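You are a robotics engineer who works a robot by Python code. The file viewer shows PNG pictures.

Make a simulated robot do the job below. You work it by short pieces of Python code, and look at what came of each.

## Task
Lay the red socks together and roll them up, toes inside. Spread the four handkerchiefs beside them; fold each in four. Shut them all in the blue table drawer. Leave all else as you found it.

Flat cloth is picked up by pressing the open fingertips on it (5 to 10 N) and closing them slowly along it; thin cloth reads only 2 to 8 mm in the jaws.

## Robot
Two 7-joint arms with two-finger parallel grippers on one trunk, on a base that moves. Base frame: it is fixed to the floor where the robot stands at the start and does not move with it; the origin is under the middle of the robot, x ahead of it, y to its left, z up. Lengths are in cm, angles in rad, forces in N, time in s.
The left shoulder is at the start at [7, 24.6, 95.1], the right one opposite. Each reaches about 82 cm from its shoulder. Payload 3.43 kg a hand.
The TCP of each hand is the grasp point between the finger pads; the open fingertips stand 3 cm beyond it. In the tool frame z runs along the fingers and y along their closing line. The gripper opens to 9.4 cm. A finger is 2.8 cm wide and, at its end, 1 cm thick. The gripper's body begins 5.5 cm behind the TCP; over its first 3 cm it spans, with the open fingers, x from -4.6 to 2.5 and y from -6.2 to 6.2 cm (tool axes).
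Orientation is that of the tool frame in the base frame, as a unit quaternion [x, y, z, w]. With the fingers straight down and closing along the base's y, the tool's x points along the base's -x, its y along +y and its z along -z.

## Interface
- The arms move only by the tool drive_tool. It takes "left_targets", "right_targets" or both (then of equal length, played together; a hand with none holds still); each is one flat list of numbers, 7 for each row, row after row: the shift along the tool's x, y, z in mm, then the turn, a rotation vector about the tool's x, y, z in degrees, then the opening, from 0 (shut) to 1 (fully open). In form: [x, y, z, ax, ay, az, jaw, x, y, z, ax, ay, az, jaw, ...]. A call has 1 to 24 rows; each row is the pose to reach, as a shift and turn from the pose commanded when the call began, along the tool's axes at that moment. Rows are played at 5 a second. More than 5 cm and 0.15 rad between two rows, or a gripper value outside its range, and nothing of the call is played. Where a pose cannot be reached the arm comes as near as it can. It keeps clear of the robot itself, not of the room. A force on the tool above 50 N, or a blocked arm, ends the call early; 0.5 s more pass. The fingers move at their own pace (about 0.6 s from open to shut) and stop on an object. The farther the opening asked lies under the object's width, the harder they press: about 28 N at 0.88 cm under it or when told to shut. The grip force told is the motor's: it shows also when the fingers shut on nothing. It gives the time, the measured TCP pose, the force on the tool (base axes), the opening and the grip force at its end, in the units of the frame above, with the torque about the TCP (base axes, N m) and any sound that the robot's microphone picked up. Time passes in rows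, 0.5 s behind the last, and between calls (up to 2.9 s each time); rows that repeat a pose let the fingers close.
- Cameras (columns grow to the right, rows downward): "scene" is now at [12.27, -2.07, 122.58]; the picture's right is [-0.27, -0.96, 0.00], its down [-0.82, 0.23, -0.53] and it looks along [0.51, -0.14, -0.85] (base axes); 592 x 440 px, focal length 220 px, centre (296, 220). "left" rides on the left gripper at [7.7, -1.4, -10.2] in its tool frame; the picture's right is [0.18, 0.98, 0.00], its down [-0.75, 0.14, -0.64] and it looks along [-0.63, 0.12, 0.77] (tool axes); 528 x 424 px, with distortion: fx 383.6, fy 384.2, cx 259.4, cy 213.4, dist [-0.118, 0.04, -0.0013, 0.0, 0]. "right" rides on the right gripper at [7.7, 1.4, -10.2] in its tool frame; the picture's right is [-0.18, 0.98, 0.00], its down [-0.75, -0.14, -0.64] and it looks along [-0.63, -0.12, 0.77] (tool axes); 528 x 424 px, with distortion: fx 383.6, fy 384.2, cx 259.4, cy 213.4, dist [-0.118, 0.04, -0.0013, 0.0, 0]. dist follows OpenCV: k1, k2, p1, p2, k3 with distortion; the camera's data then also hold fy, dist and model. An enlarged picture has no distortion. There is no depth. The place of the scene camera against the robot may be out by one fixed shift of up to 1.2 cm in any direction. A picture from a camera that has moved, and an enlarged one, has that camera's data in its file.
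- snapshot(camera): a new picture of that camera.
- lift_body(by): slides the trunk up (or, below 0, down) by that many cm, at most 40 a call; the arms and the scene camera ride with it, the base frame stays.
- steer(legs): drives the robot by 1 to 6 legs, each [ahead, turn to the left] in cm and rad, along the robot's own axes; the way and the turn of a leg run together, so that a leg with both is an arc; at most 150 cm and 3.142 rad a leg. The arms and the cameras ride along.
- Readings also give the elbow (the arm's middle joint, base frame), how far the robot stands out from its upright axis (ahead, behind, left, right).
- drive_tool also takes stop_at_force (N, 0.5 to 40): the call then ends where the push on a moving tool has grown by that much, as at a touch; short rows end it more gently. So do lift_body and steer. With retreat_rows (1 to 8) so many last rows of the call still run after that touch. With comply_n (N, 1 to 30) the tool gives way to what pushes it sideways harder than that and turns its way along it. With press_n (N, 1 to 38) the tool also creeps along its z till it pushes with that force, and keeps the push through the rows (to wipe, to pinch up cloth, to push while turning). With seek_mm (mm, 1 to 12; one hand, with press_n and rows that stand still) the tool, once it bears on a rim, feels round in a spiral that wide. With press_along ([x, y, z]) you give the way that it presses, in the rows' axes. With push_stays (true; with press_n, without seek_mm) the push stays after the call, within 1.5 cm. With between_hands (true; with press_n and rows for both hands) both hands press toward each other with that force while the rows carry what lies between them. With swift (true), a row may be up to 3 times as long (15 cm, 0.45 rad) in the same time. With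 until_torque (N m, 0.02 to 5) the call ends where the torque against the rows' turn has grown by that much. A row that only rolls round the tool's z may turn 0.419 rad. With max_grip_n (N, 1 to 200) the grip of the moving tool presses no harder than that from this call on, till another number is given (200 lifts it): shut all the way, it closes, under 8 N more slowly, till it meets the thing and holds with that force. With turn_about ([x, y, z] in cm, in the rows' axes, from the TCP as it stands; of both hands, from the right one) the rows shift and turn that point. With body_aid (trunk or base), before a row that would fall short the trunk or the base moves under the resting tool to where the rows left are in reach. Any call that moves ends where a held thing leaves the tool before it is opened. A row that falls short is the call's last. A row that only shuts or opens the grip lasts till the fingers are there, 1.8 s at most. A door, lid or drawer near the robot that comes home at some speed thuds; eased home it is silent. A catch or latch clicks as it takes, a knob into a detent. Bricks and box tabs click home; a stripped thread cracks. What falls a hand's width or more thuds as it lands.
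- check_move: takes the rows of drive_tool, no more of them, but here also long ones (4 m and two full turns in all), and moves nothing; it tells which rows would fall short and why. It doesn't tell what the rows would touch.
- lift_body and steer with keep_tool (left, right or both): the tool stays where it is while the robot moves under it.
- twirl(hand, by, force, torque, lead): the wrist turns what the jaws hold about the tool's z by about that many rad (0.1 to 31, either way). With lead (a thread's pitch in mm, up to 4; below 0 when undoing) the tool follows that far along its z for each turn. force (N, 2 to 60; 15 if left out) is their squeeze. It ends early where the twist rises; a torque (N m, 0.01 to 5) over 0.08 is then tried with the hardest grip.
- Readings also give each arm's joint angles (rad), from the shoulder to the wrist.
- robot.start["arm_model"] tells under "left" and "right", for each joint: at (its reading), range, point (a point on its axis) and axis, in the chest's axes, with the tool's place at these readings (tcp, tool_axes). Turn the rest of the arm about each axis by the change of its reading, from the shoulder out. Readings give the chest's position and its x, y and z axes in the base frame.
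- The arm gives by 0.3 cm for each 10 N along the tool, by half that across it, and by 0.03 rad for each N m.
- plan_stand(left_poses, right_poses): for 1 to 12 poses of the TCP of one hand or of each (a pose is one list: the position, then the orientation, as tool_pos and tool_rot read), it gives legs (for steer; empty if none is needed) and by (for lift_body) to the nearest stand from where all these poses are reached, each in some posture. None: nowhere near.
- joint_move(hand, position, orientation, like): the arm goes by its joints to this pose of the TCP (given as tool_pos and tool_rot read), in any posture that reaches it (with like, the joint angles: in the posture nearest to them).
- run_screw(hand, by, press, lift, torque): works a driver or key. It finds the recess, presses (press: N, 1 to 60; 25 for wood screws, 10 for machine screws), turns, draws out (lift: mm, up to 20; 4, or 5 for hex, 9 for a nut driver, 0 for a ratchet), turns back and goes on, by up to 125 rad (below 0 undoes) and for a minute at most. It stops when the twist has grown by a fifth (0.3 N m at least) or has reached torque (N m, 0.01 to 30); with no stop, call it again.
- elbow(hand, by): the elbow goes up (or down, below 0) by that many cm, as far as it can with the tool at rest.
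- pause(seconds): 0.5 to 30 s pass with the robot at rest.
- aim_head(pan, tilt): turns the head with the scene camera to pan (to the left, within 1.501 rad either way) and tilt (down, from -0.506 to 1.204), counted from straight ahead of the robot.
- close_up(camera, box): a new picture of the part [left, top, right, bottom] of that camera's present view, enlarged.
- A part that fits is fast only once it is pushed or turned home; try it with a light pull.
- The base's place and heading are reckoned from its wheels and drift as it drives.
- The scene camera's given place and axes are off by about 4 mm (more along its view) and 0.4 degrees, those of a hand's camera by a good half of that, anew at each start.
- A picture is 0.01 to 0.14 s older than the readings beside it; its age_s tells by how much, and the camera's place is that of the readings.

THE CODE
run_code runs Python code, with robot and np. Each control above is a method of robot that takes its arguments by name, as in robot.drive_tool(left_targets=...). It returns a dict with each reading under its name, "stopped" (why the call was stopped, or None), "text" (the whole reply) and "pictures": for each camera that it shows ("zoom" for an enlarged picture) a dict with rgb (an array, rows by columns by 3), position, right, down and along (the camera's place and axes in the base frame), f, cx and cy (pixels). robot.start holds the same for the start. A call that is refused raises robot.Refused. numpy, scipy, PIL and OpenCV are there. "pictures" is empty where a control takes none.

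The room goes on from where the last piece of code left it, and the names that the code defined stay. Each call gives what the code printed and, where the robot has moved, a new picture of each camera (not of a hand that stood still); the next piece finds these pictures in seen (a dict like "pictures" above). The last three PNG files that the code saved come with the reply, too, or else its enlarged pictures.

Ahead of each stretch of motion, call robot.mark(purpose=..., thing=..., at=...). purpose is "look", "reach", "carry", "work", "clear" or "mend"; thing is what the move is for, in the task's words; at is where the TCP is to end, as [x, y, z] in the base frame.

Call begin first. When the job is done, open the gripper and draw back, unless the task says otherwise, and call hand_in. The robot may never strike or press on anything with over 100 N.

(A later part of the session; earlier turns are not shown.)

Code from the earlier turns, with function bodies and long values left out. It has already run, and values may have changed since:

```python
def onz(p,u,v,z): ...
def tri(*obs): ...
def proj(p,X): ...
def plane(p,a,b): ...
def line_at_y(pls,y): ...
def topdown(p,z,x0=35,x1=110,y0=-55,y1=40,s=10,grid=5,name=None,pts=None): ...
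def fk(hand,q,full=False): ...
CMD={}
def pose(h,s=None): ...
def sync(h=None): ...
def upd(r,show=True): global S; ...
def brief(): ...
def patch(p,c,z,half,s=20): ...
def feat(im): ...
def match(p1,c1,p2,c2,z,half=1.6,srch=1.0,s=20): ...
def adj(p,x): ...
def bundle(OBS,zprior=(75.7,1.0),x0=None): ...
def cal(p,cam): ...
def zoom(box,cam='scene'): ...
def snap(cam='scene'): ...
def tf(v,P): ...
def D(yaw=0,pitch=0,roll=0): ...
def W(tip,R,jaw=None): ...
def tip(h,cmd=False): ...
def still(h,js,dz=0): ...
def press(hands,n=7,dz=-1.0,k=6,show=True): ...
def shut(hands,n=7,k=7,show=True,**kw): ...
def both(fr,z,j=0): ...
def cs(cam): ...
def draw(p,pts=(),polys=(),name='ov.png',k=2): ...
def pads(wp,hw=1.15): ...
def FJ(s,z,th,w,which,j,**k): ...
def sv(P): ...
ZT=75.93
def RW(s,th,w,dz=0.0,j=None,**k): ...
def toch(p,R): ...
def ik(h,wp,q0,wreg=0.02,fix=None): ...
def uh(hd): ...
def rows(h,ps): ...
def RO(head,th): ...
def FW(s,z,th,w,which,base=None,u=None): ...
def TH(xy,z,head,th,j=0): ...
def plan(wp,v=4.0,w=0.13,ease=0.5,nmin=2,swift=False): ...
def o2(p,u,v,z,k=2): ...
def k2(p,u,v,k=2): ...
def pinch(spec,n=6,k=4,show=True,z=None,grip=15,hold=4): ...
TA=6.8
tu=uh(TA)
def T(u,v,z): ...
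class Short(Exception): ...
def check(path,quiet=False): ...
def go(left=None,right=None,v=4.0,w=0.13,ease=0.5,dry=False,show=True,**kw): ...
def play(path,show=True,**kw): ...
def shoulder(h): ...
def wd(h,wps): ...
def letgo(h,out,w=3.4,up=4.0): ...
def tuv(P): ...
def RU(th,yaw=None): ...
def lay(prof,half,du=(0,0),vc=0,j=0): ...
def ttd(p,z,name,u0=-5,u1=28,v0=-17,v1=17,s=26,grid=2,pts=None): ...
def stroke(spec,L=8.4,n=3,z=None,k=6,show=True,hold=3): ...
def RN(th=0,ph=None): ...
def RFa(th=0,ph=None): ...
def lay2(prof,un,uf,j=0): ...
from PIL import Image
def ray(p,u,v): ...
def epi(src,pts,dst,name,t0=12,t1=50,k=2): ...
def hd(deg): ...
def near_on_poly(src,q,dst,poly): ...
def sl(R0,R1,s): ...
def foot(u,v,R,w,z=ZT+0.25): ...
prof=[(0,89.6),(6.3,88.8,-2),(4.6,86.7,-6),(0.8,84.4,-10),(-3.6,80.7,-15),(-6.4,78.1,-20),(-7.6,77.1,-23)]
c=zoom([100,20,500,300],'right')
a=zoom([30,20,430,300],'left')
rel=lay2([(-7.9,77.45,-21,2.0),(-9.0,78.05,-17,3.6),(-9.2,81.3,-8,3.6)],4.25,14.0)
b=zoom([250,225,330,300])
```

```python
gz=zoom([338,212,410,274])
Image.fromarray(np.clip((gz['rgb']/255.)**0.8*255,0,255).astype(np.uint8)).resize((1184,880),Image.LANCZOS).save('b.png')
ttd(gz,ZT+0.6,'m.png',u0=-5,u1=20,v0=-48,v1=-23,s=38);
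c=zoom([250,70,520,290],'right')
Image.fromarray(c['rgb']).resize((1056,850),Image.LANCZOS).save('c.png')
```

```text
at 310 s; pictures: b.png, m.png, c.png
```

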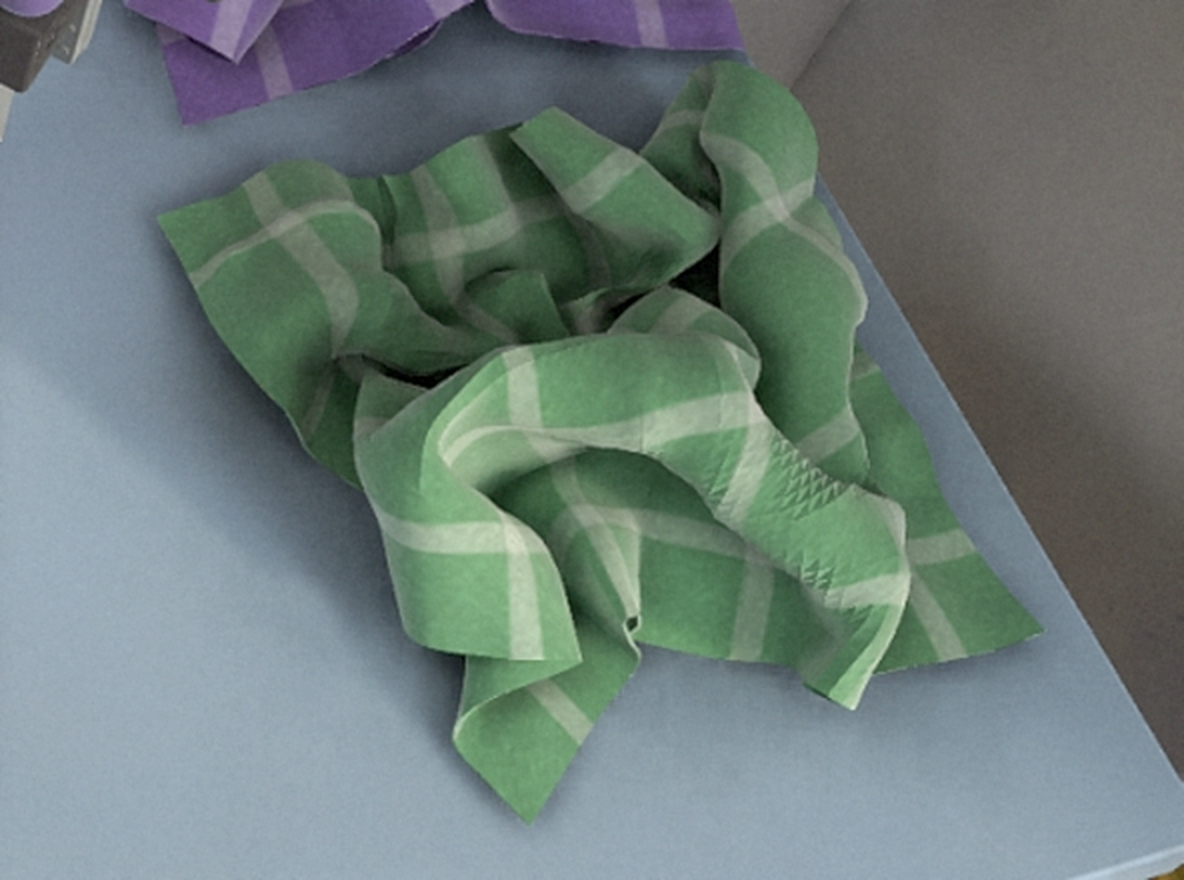

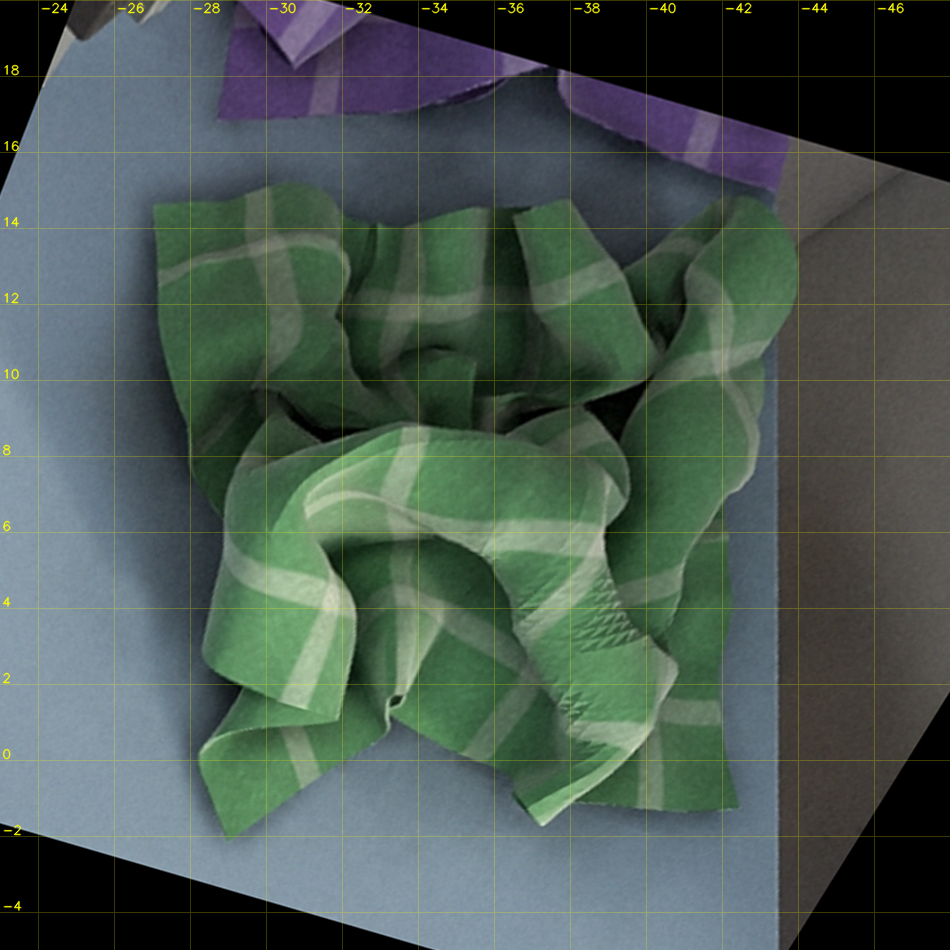

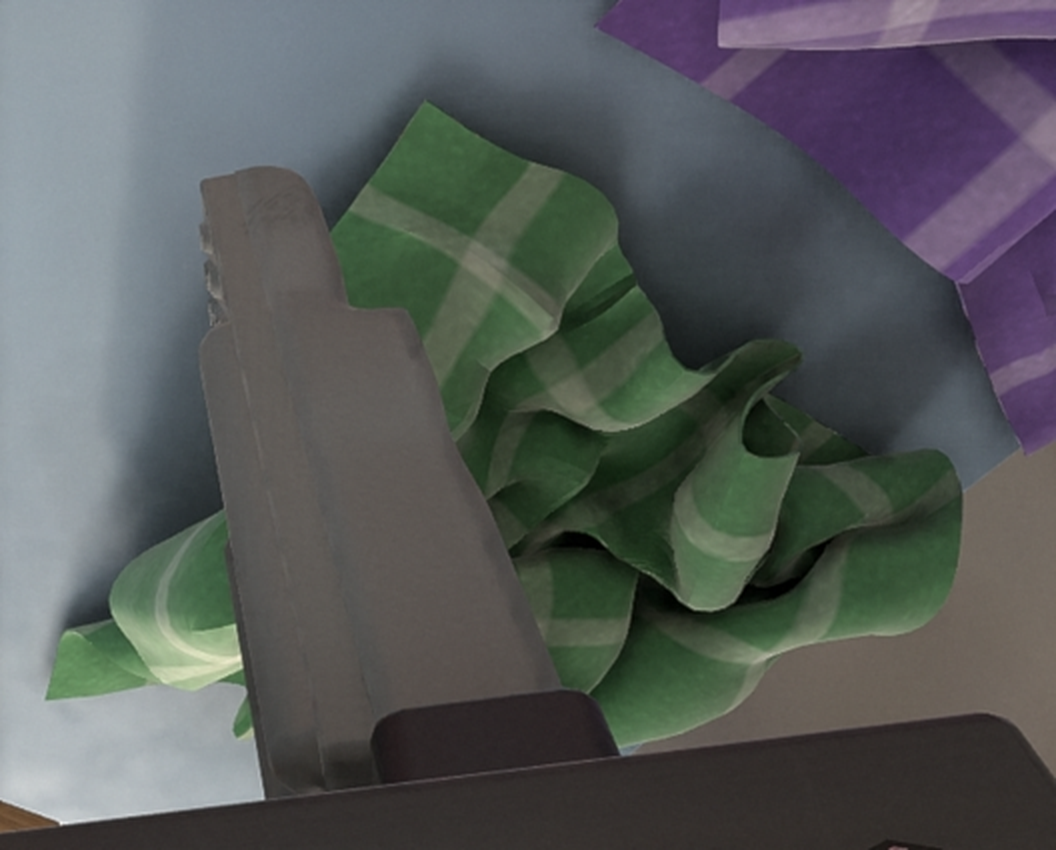

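```python
for k,o in {'FL':((gz,159,217),(c,427,102)),'s_left':((gz,195,280),(c,360,195)),'s_far':((gz,255,180),(c,545,168)),'x':((gz,292,215),(c,482,257)),'NL':((gz,528,825),(c,47,698)),'roll':((gz,455,740),(c,63,632)),'purple':((gz,184,124),(c,596,28))}.items():
    P,res=tri(*[k2(*x) for x in o]); print(k,res,np.round(tuv(P),2))
```

```text
FL [0.05, 0.05] [ 14.68 -27.15  76.28]
s_left [0.09, 0.09] [ 12.69 -27.19  76.47]
s_far [0.05, 0.05] [ 14.86 -29.74  76.56]
x [0.22, 0.22] [ 13.16 -29.6   77.55]
NL [0.09, 0.09] [ -2.11 -28.92  76.44]
roll [0.14, 0.14] [  0.12 -28.12  76.52]
purple [0.01, 0.01] [ 17.16 -28.96  76.  ]
at 310 s; pictures: none, as the robot has not moved
```

```python
wl=5.8/9.4
pg=T(11.95,-28.45,76.9)
Lw=[W(T(8.6,2.6,80.5),D(TA-80),wl),W(T(8.9,1.4,77.2),RU(0),wl)]
Rw=[W(T(12.2,-26.8,83),D(TA-100),3.3/9.4),W(pg+[0,0,2.3],RU(0),3.3/9.4)]
robot.mark(purpose='reach',thing='white handkerchief',at=list(map(float,Lw[-1][0])))
go(left=Lw,right=Rw,v=[4,2],w=0.15,show=False)
def slide(h,pts,R,w,n=2.5,z=76.75,hold=3,step=3.2,show=True,Rs=None):
    P=[np.array(q,float) for q in pts]; ps=[W(T(*P[0],z-0.01*i),R,w) for i in range(hold)]
    seg=np.array([np.linalg.norm(P[i+1]-P[i]) for i in range(len(P)-1)]); Ls=np.r_[0,np.cumsum(seg)]
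    N=max(3,int(np.ceil(Ls[-1]/step))+1)
    for i in range(1,N+1):
        t=i/N; s=0.5*t+0.5*(t*t*(3-2*t)); d=s*Ls[-1]
        q=[np.interp(d,Ls,[p[0] for p in P]),np.interp(d,Ls,[p[1] for p in P])]
        ps.append(W(T(*q,z-0.03),R if Rs is None else sl(R,Rs,s),w))
    path={h:ps}
    if not check(path,True)['ok']: raise Short('slide')
    return play(path,show,press_n=n)
robot.mark(purpose='carry',thing='white handkerchief',at=list(map(float,T(1.3,25.4,79.5))))
slide('left',[(8.9,1.4),(1.3,25.4)],RU(0),wl)
c=zoom([130,30,400,240],'right')
draw(c,polys=foot(11.95,-28.45,RU(0),3.3,z=ZT+0.5),name='ov.png')
```

```text
t 315.5 stopped: None
  left pos [52.35 23.41 79.3 ] z [-0.    0.01 -1.  ] y [ 0.99  0.12 -0.  ] F [ 1.1 -0.7  1.2] w 5.81 gf 0.1 q [ 1.51  1.22  0.92  2.35 -1.75 -1.32  0.07]
  right pos [ 69.39 -28.87  81.91] z [-0.01 -0.   -1.  ] y [ 0.99  0.12 -0.01] F [-0.5  1.  -0.8] w 3.29 gf 0.1 q [ 2.19  0.78  0.28  2.02  1.5   0.78 -0.9 ]
at 315 s; pictures: scene, right, left, ov.png
```

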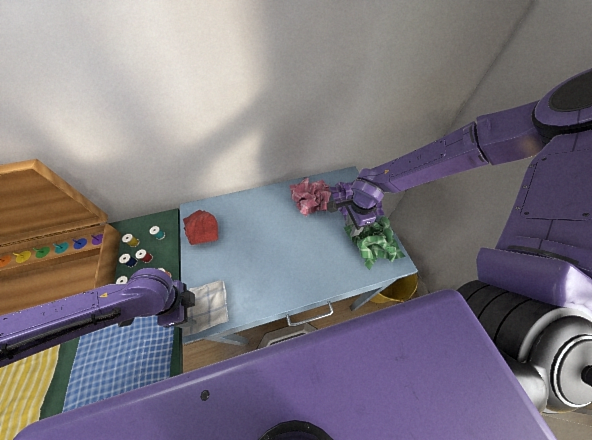

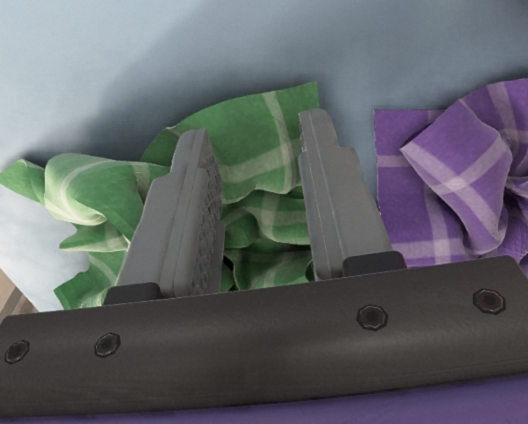

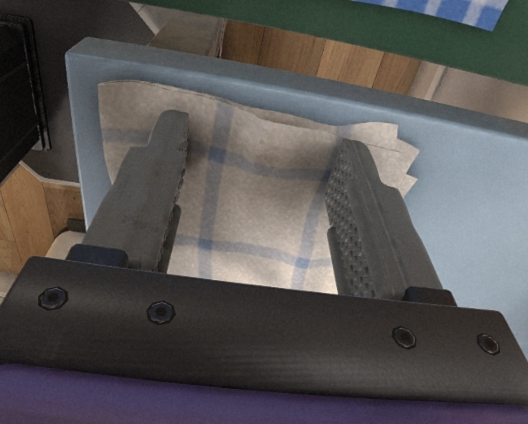

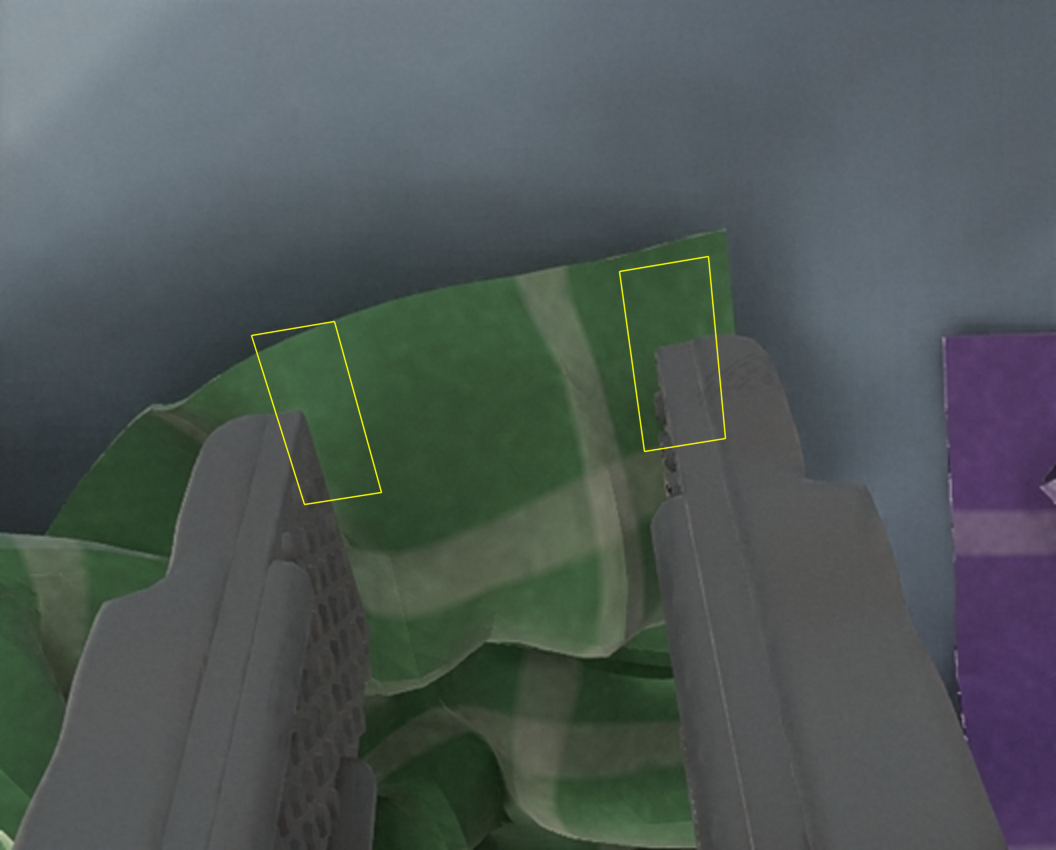

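```python
pg=T(12.0,-28.45,76.8)
Lw=[W(T(1.5,25,79.5),RU(0),wl),W(T(3,16,84),RU(0),4.0/9.4)]
Rw=[W(pg+[0,0,1.5],RU(0),3.3/9.4),W(pg,RU(0),3.3/9.4)]
robot.mark(purpose='reach',thing='green handkerchief',at=list(map(float,pg+[0,0,2.3])))
go(left=Lw,right=Rw,v=[2.5,4],w=0.15,show=False)
pinch({'right':(pg,RU(0),3.3,(0,0))},n=8,k=5)
c=zoom([130,30,400,240],'right')
Image.fromarray(c['rgb']).resize((1056,850),Image.LANCZOS).save('c.png')
```

```text
t 320.2 stopped: None
  left pos [54.92 14.28 86.96] z [ 0. -0. -1.] y [0.99 0.12 0.  ] F [ 0.6  0.3 -0.1] w 4.0 gf 0.0 q [ 1.67  0.9   1.07  2.38 -1.42 -1.47  0.37]
  right pos [ 69.46 -28.74  79.07] z [-0.   -0.01 -1.  ] y [ 0.99  0.12 -0.  ] F [-0.2  0.6 10.3] w 0.22 gf 14.0 q [ 2.08  0.75  0.3   1.97  1.45  0.73 -0.83]
at 320 s; pictures: scene, right, left, c.png
```

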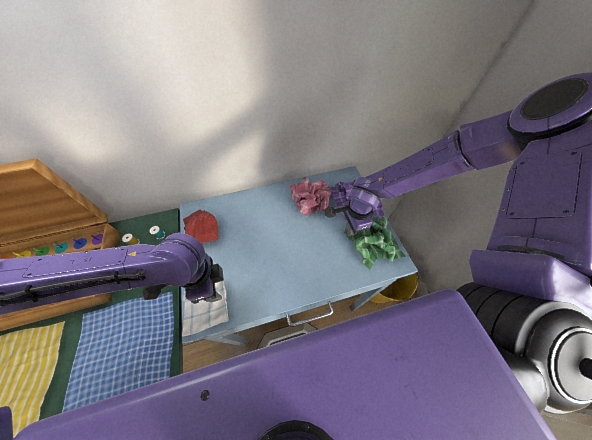

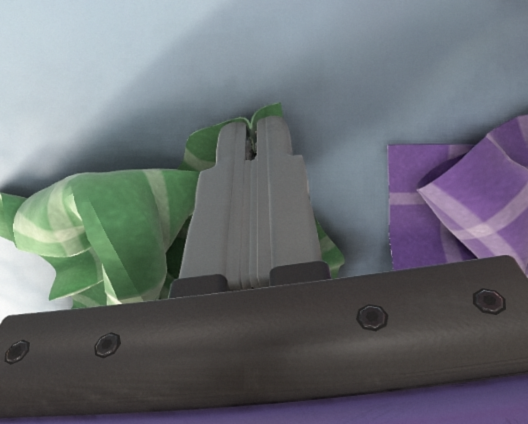

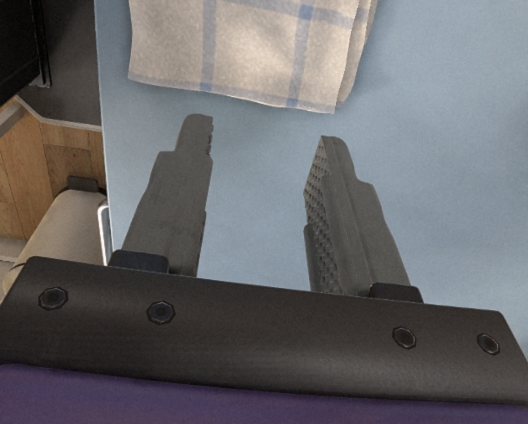

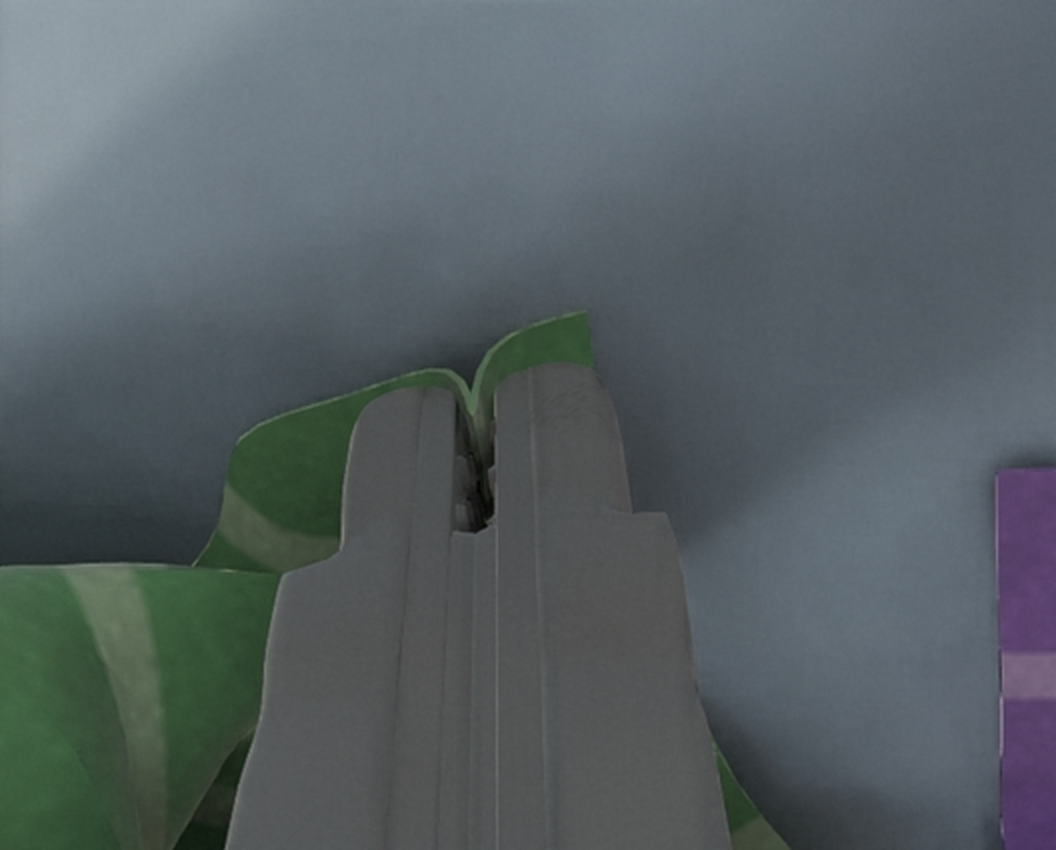

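```python
Rw=[W(T(12.2,-26.5,78.5),RU(0),0),W(T(13.5,-16,80),RU(0),0),W(T(18,-6,80.5),RU(0),0)]
robot.mark(purpose='carry',thing='green handkerchief',at=list(map(float,Rw[-1][0])))
go(right=Rw,v=[2,3.5,3.5],w=0.15)
b=zoom([270,205,390,295])
Image.fromarray(b['rgb']).resize((1184,880),Image.LANCZOS).save('b.png')
ttd(b,ZT+0.5,'m.png',u0=-6,u1=24,v0=-36,v1=-2,s=28);
```

```text
t 322.5 stopped: None
  left pos [55.   14.23 86.96] z [ 0. -0. -1.] y [0.99 0.12 0.  ] F [ 1.   0.5 -0.2] w 4.0 gf 0.0 q [ 1.65  0.91  1.09  2.38 -1.43 -1.48  0.37]
  right pos [72.52 -5.96 83.24] z [-0.01  0.01 -1.  ] y [ 0.99  0.12 -0.  ] F [ 0.1  0.2 -0.9] w 0.22 gf 13.9 q [ 1.9   0.25  0.74  1.69  1.65  0.95 -0.67]
at 323 s; pictures: scene, right, b.png, m.png
```

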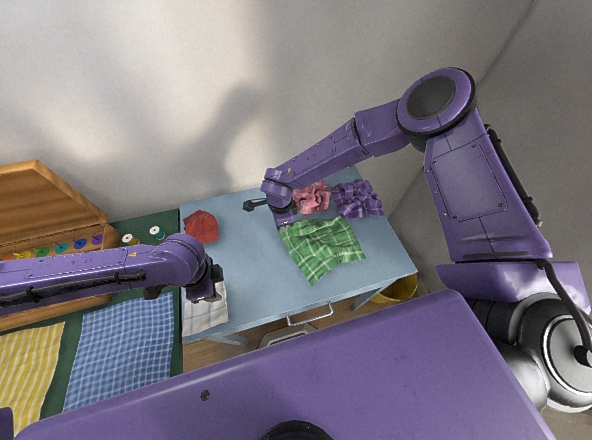

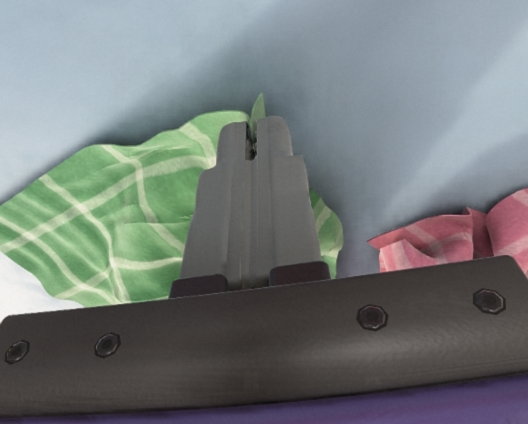

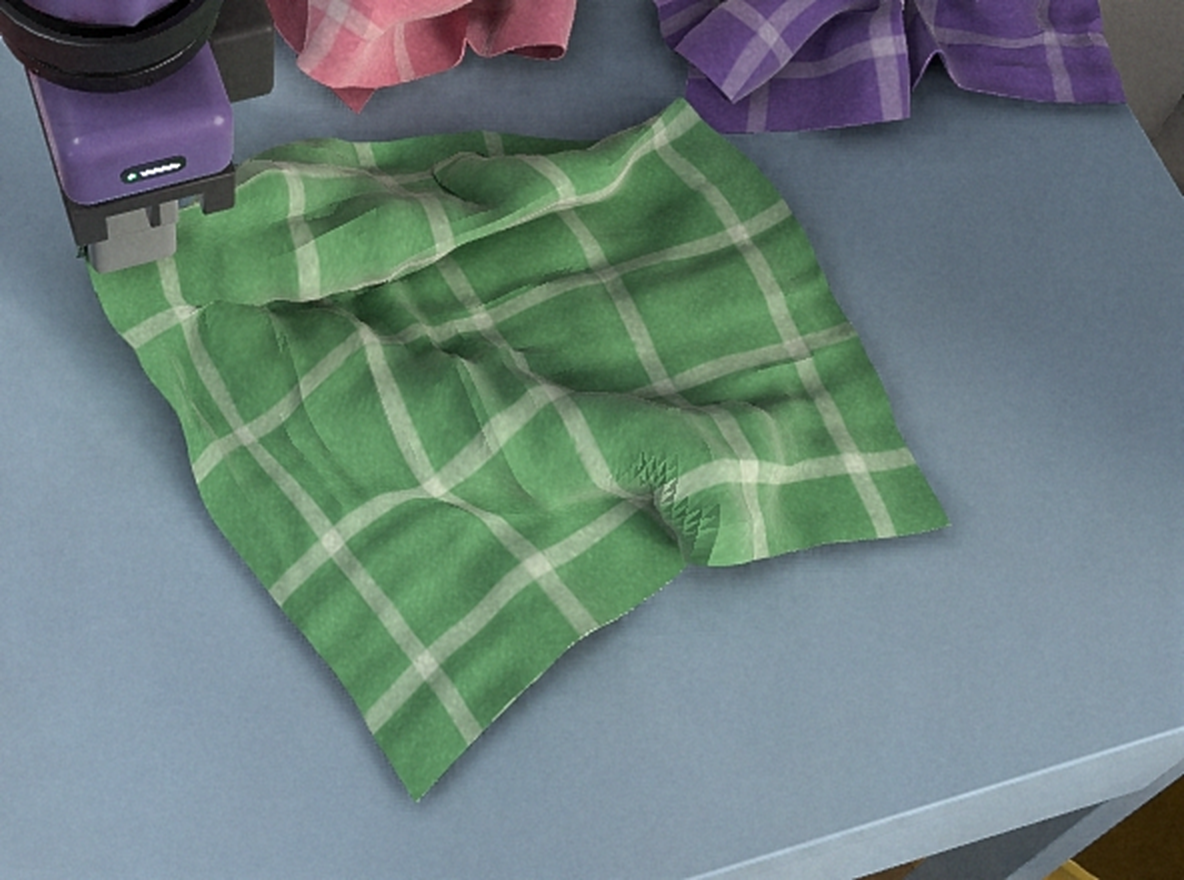

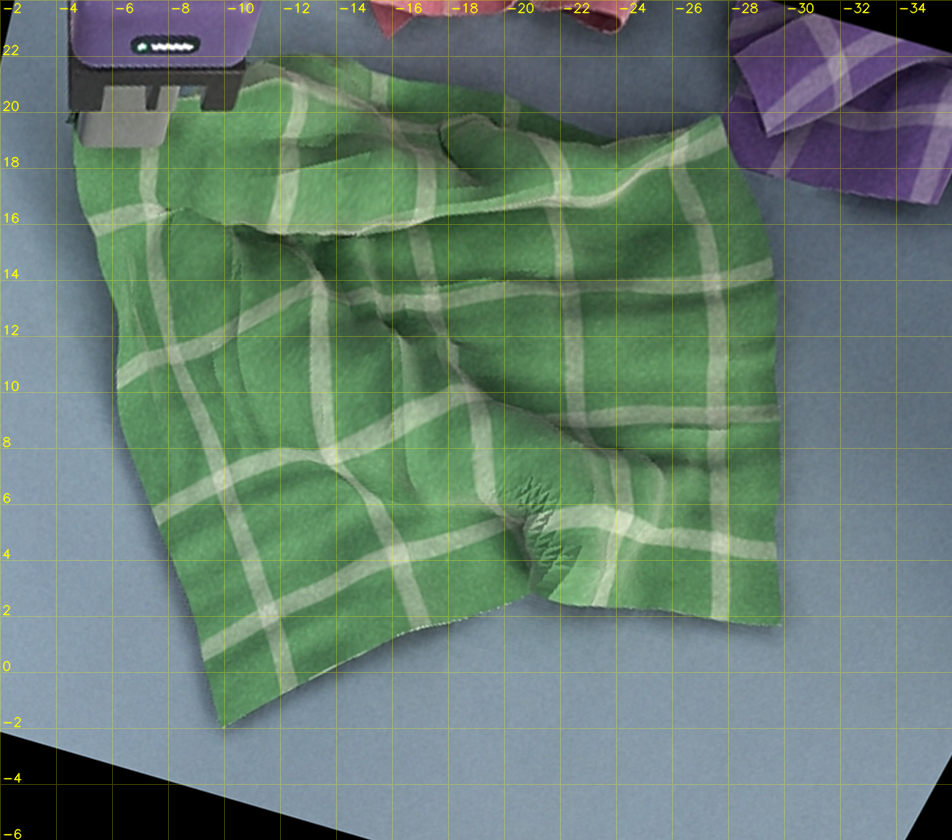

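```python
def e2(deg): return np.array([np.cos(np.radians(deg)),np.sin(np.radians(deg))])
cn=tuv(o2(b,417,800,ZT+0.2))[:2]; e1=tuv(o2(b,275,602,ZT+0.2))[:2]; hdg=np.degrees(np.arctan2(*(e1-cn)[::-1])); print(cn,e1,hdg)
pc=cn+2.9*e2(hdg)+1.3*e2(hdg-90); RP=RU(0,TA-90+hdg)
pl=T(*pc,76.7)
Lw=[W(T(1.5,-3,82),RU(0,TA-80),3.3/9.4),W(pl+[0,0,2],RP,3.3/9.4),W(pl,RP,3.3/9.4)]
draw(b,polys=foot(*pc,RP,3.3),name='ov.png')
robot.mark(purpose='reach',thing='green handkerchief',at=list(map(float,Lw[-1][0])))
go(left=Lw,v=[4,3,1.5],w=0.15,show=False)
pinch({'left':(pl,RP,3.3,(0,0))},n=8,k=5)
a=zoom([130,30,400,240],'left')
Image.fromarray(a['rgb']).resize((1056,850),Image.LANCZOS).save('a.png')
```

```text
[ -1.88 -10.  ] [ 5.51 -7.56] 18.287121123185432
t 328.2 stopped: None
  left pos [ 56.41 -12.13  79.06] z [ 0.  0. -1.] y [0.91 0.42 0.  ] F [2.8 1.6 7.8] w 0.22 gf 13.9 q [ 1.4  -0.11  1.16  1.63 -1.38 -1.42  0.97]
  right pos [72.4  -6.   83.25] z [-0.01  0.01 -1.  ] y [ 0.99  0.12 -0.01] F [-3.1 -0.9 -1.5] w 0.22 gf 14.1 q [ 1.9   0.25  0.74  1.7   1.66  0.96 -0.67]
at 328 s; pictures: scene, left, ov.png, a.png
```

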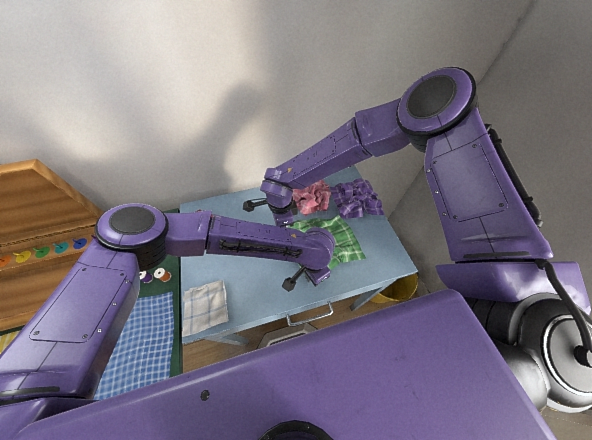

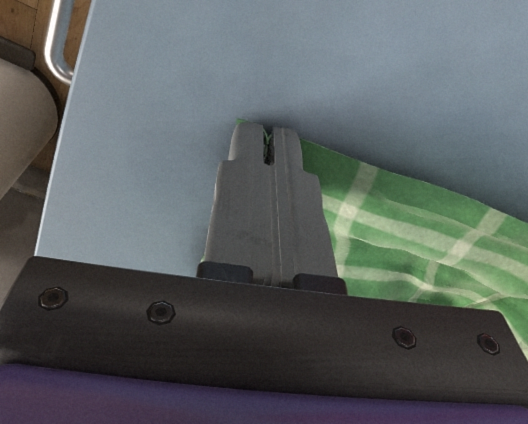

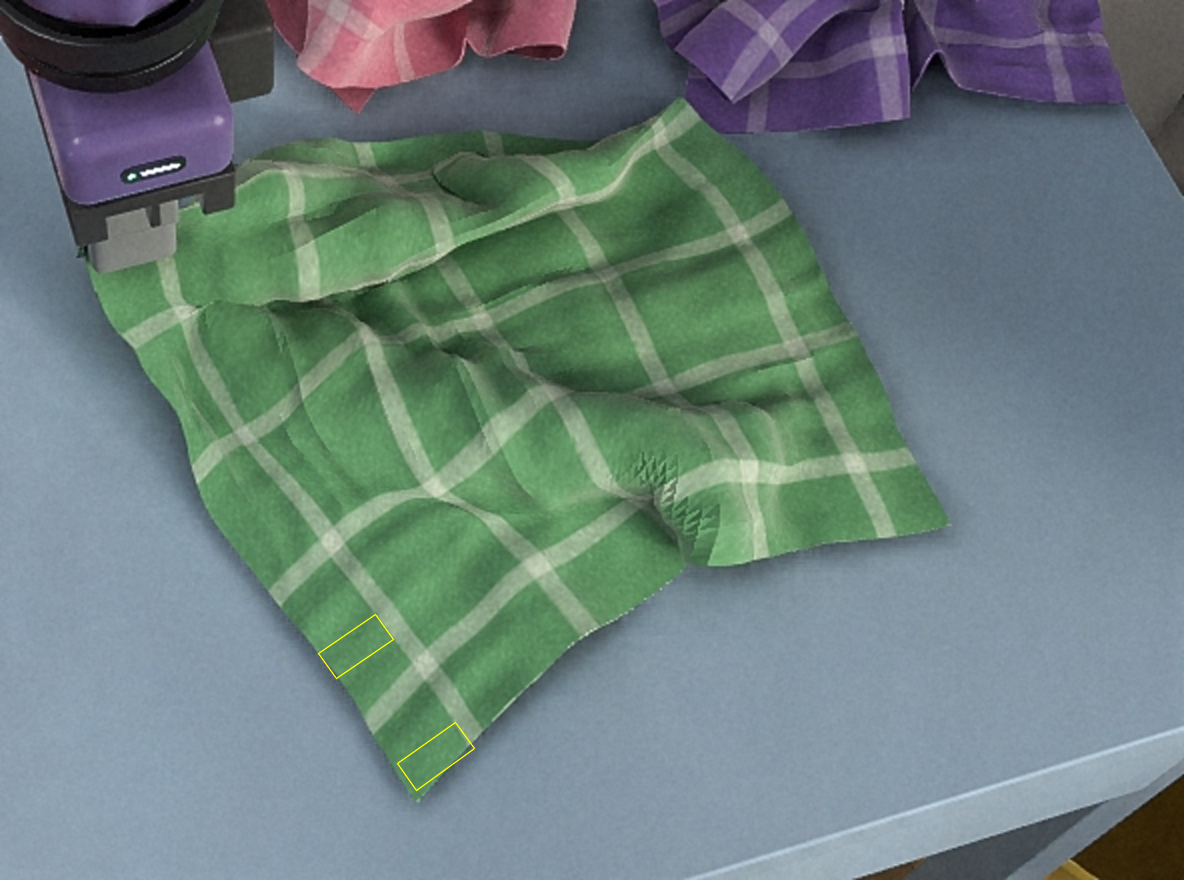

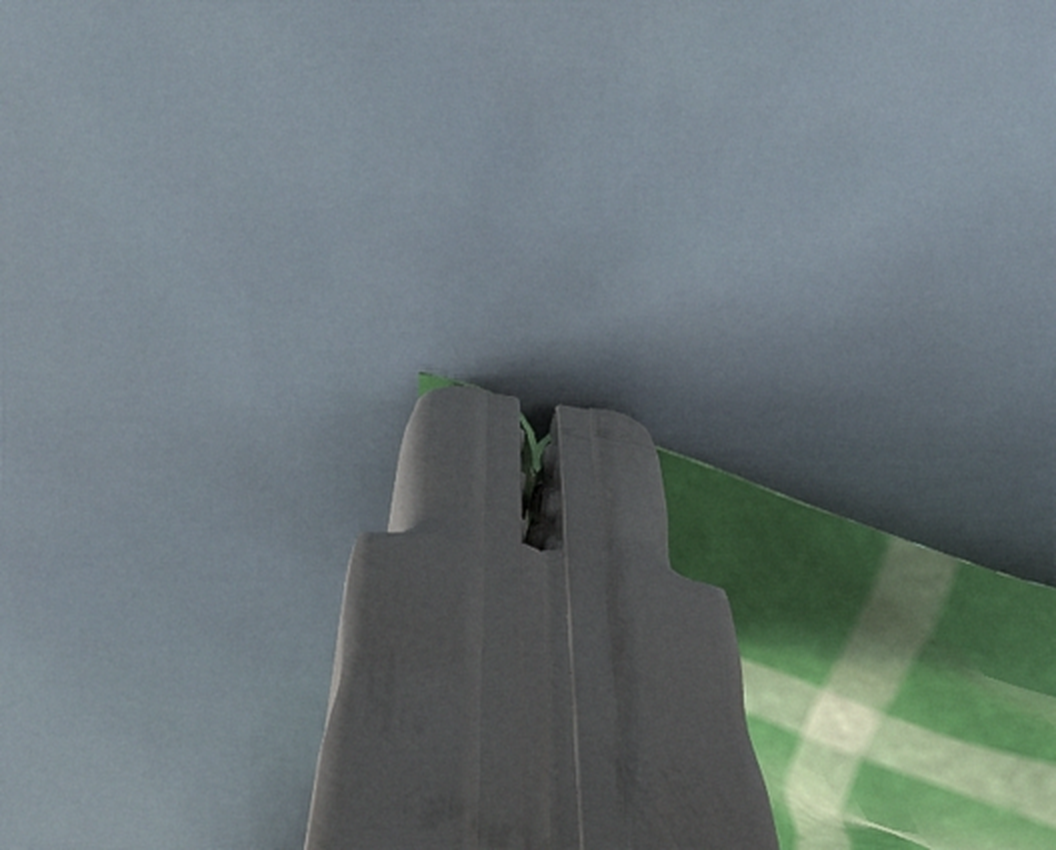

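```python
def edge(prof,un,uf,RLh=None,RRh=None):
    "both hands on a line along u; prof=[(v,z)]"
    RLh=RU(0) if RLh is None else RLh; RRh=RU(0) if RRh is None else RRh
    return dict(left=[W(T(un,v_,z_),RLh,0) for v_,z_ in prof],right=[W(T(uf,v_,z_),RRh,0) for v_,z_ in prof])
Lw=[W(T(1.4,-10.2,80),RU(0,TA-76),0),W(T(1.8,-10,88),RU(0,TA-85),0),W(T(2.2,-11,97.5),RU(0),0)]
Rw=[W(T(17.9,-6.6,82),RU(0,TA-83),0),W(T(18.7,-8.8,88.3),RU(0,TA-86),0),W(T(19.25,-11,97.5),RU(0),0)]
robot.mark(purpose='work',thing='green handkerchief',at=list(map(float,Lw[-1][0])))
go(left=Lw,right=Rw,v=[2.5,4,4],w=0.15)
a=zoom([60,0,528,330],'left'); c=zoom([0,0,420,320],'right')
Image.fromarray(a['rgb']).resize((1056,850),Image.LANCZOS).save('a.png'); Image.fromarray(c['rgb']).resize((1056,850),Image.LANCZOS).save('c.png')
```

```text
t 330.2 stopped: None
  left pos [ 57.46 -12.65 100.2 ] z [ 0.  0. -1.] y [0.99 0.12 0.  ] F [ 0.7  0.1 -0.5] w 0.22 gf 14.0 q [ 1.77 -0.04  1.5   1.77 -0.85 -1.75  0.76]
  right pos [ 74.46 -10.86 100.29] z [-0.    0.01 -1.  ] y [0.99 0.12 0.  ] F [-0.3  0.8 -1.6] w 0.22 gf 14.4 q [ 2.29  0.48  0.79  1.83  1.79  1.29 -0.99]
at 332 s; pictures: scene, right, left, a.png, c.png
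```

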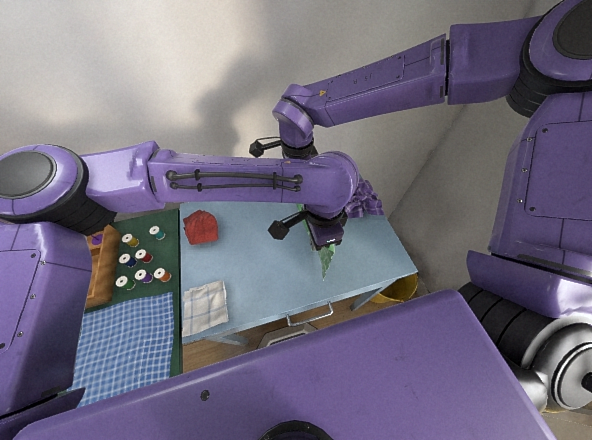

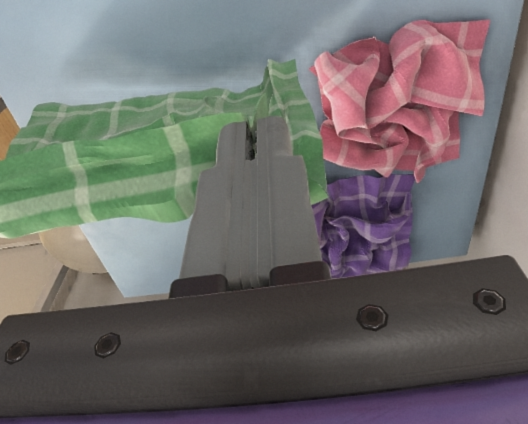

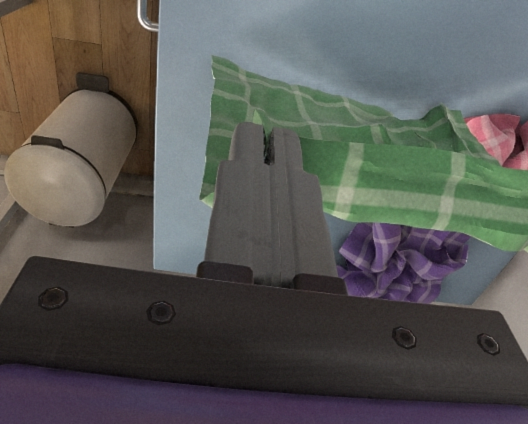

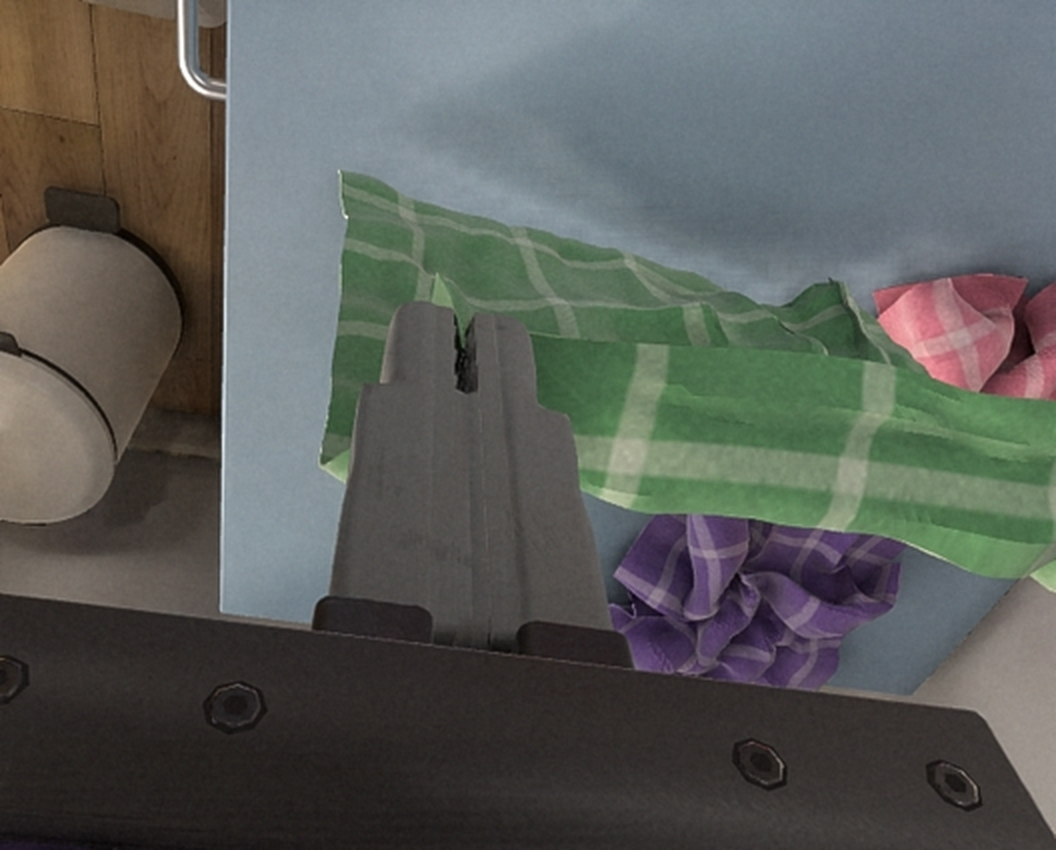

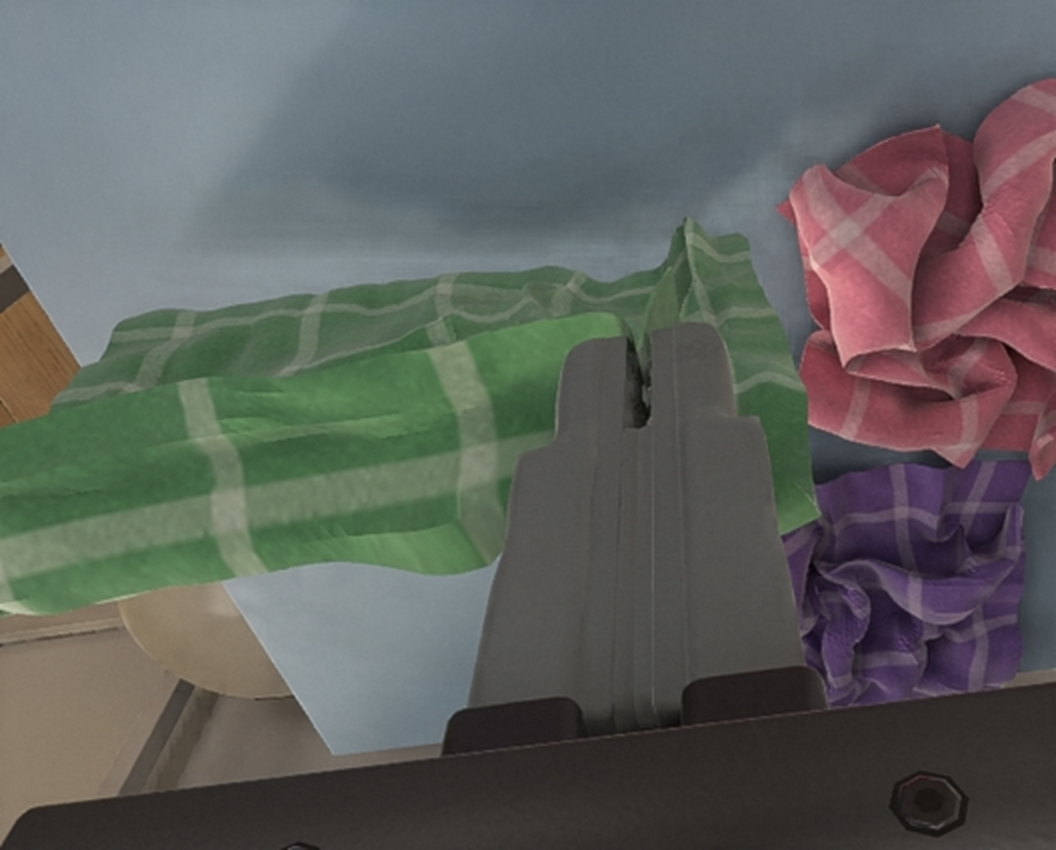

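```python
robot.mark(purpose='work',thing='green handkerchief',at=list(map(float,T(2.2,10.6,79.25))))
go(**edge([(-9.3,95.4),(-5,92.2),(3,84),(8.4,78.5),(10.6,76.3)],2.2,19.25),v=[2.5,3.5,3.5,3,1.5],w=0.15)
b=zoom([215,205,350,312])
Image.fromarray(b['rgb']).resize((1184,880),Image.LANCZOS).save('b.png')
```

```text
t 334.5 stopped: None
  left pos [54.81  8.77 79.07] z [ 0. -0. -1.] y [0.99 0.12 0.  ] F [ 1.1 -0.4  3.8] w 0.22 gf 14.5 q [ 1.39  0.65  1.11  2.18 -1.64 -1.43  0.5 ]
  right pos [71.77 10.74 79.23] z [ 0.  0. -1.] y [0.99 0.12 0.  ] F [-0.3  0.6 -0.8] w 0.22 gf 13.7 q [ 1.63 -0.24  0.83  1.1   1.74  1.1  -0.71]
at 335 s; pictures: scene, right, left, b.png
```

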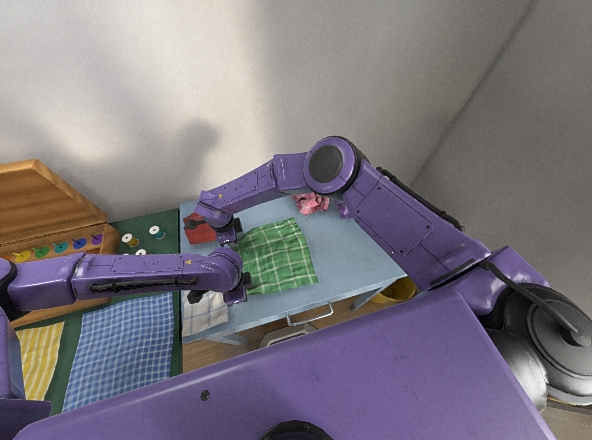

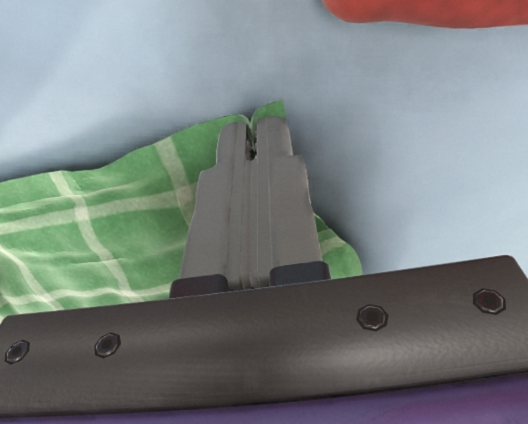

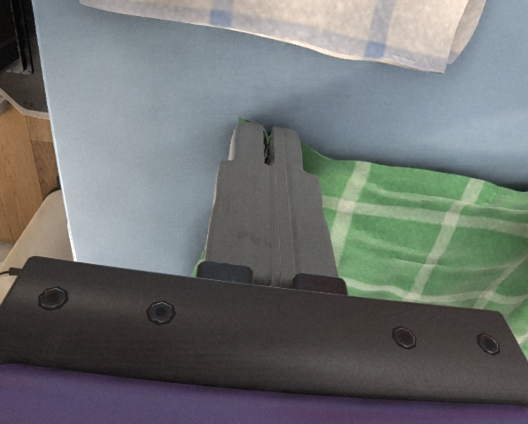

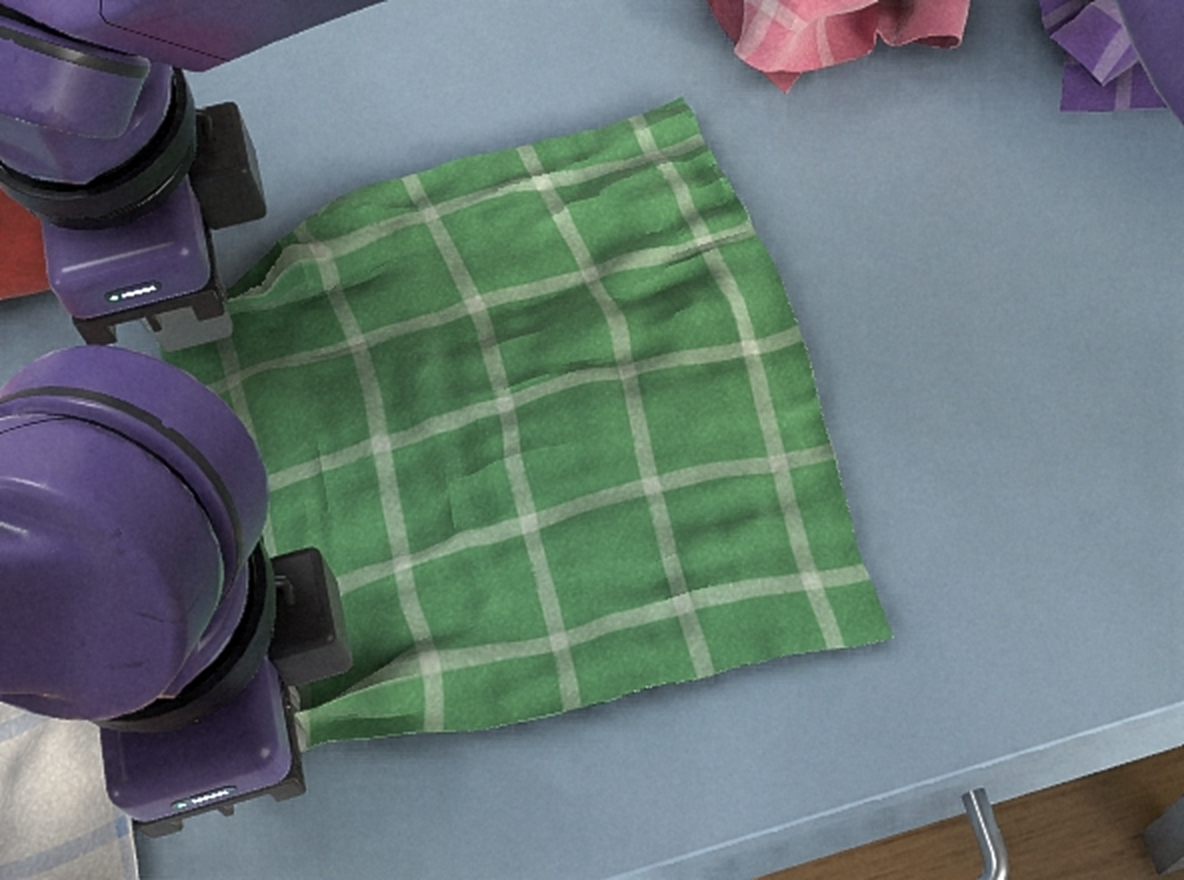

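```python
CMD['right']=(CMD['right'][0]-np.array([0,0,0.12]),CMD['right'][1])
Ll=letgo('left',-tu,3.4,3.5); Rl=letgo('right',tu,3.4,3.5)
Ll+=[W(T(5,14,84),RU(0),3.7/9.4),W(T(10.5,15.5,84),RU(0),3.7/9.4)]
Rl+=[W(T(17,-3,85),RU(0),3.7/9.4),W(T(11,-16,84),RU(0),3.7/9.4)]
robot.mark(purpose='clear',thing='green handkerchief',at=list(map(float,Rl[-1][0])))
go(left=Ll,right=Rl,v=[0.8,0.8,2,4,4],w=0.15)
b=zoom([222,210,338,312])
ttd(b,ZT+0.25,'m.png',u0=-4,u1=26,v0=-16,v1=16,s=30);
```

```text
t 337.8 stopped: None
  left pos [62.49 14.71 86.58] z [-0.01 -0.01 -1.  ] y [ 0.99  0.12 -0.01] F [ 0.5  0.  -0.1] w 3.74 gf 0.0 q [ 1.54  0.84  1.24  2.12 -1.33 -1.52  0.19]
  right pos [ 66.73 -16.69  86.85] z [-0.    0.01 -1.  ] y [0.99 0.12 0.  ] F [ 0.2  0.8 -0.7] w 3.7 gf 0.0 q [ 2.19  0.55  0.53  2.13  1.53  0.87 -0.59]
at 338 s; pictures: scene, right, left, m.png
```

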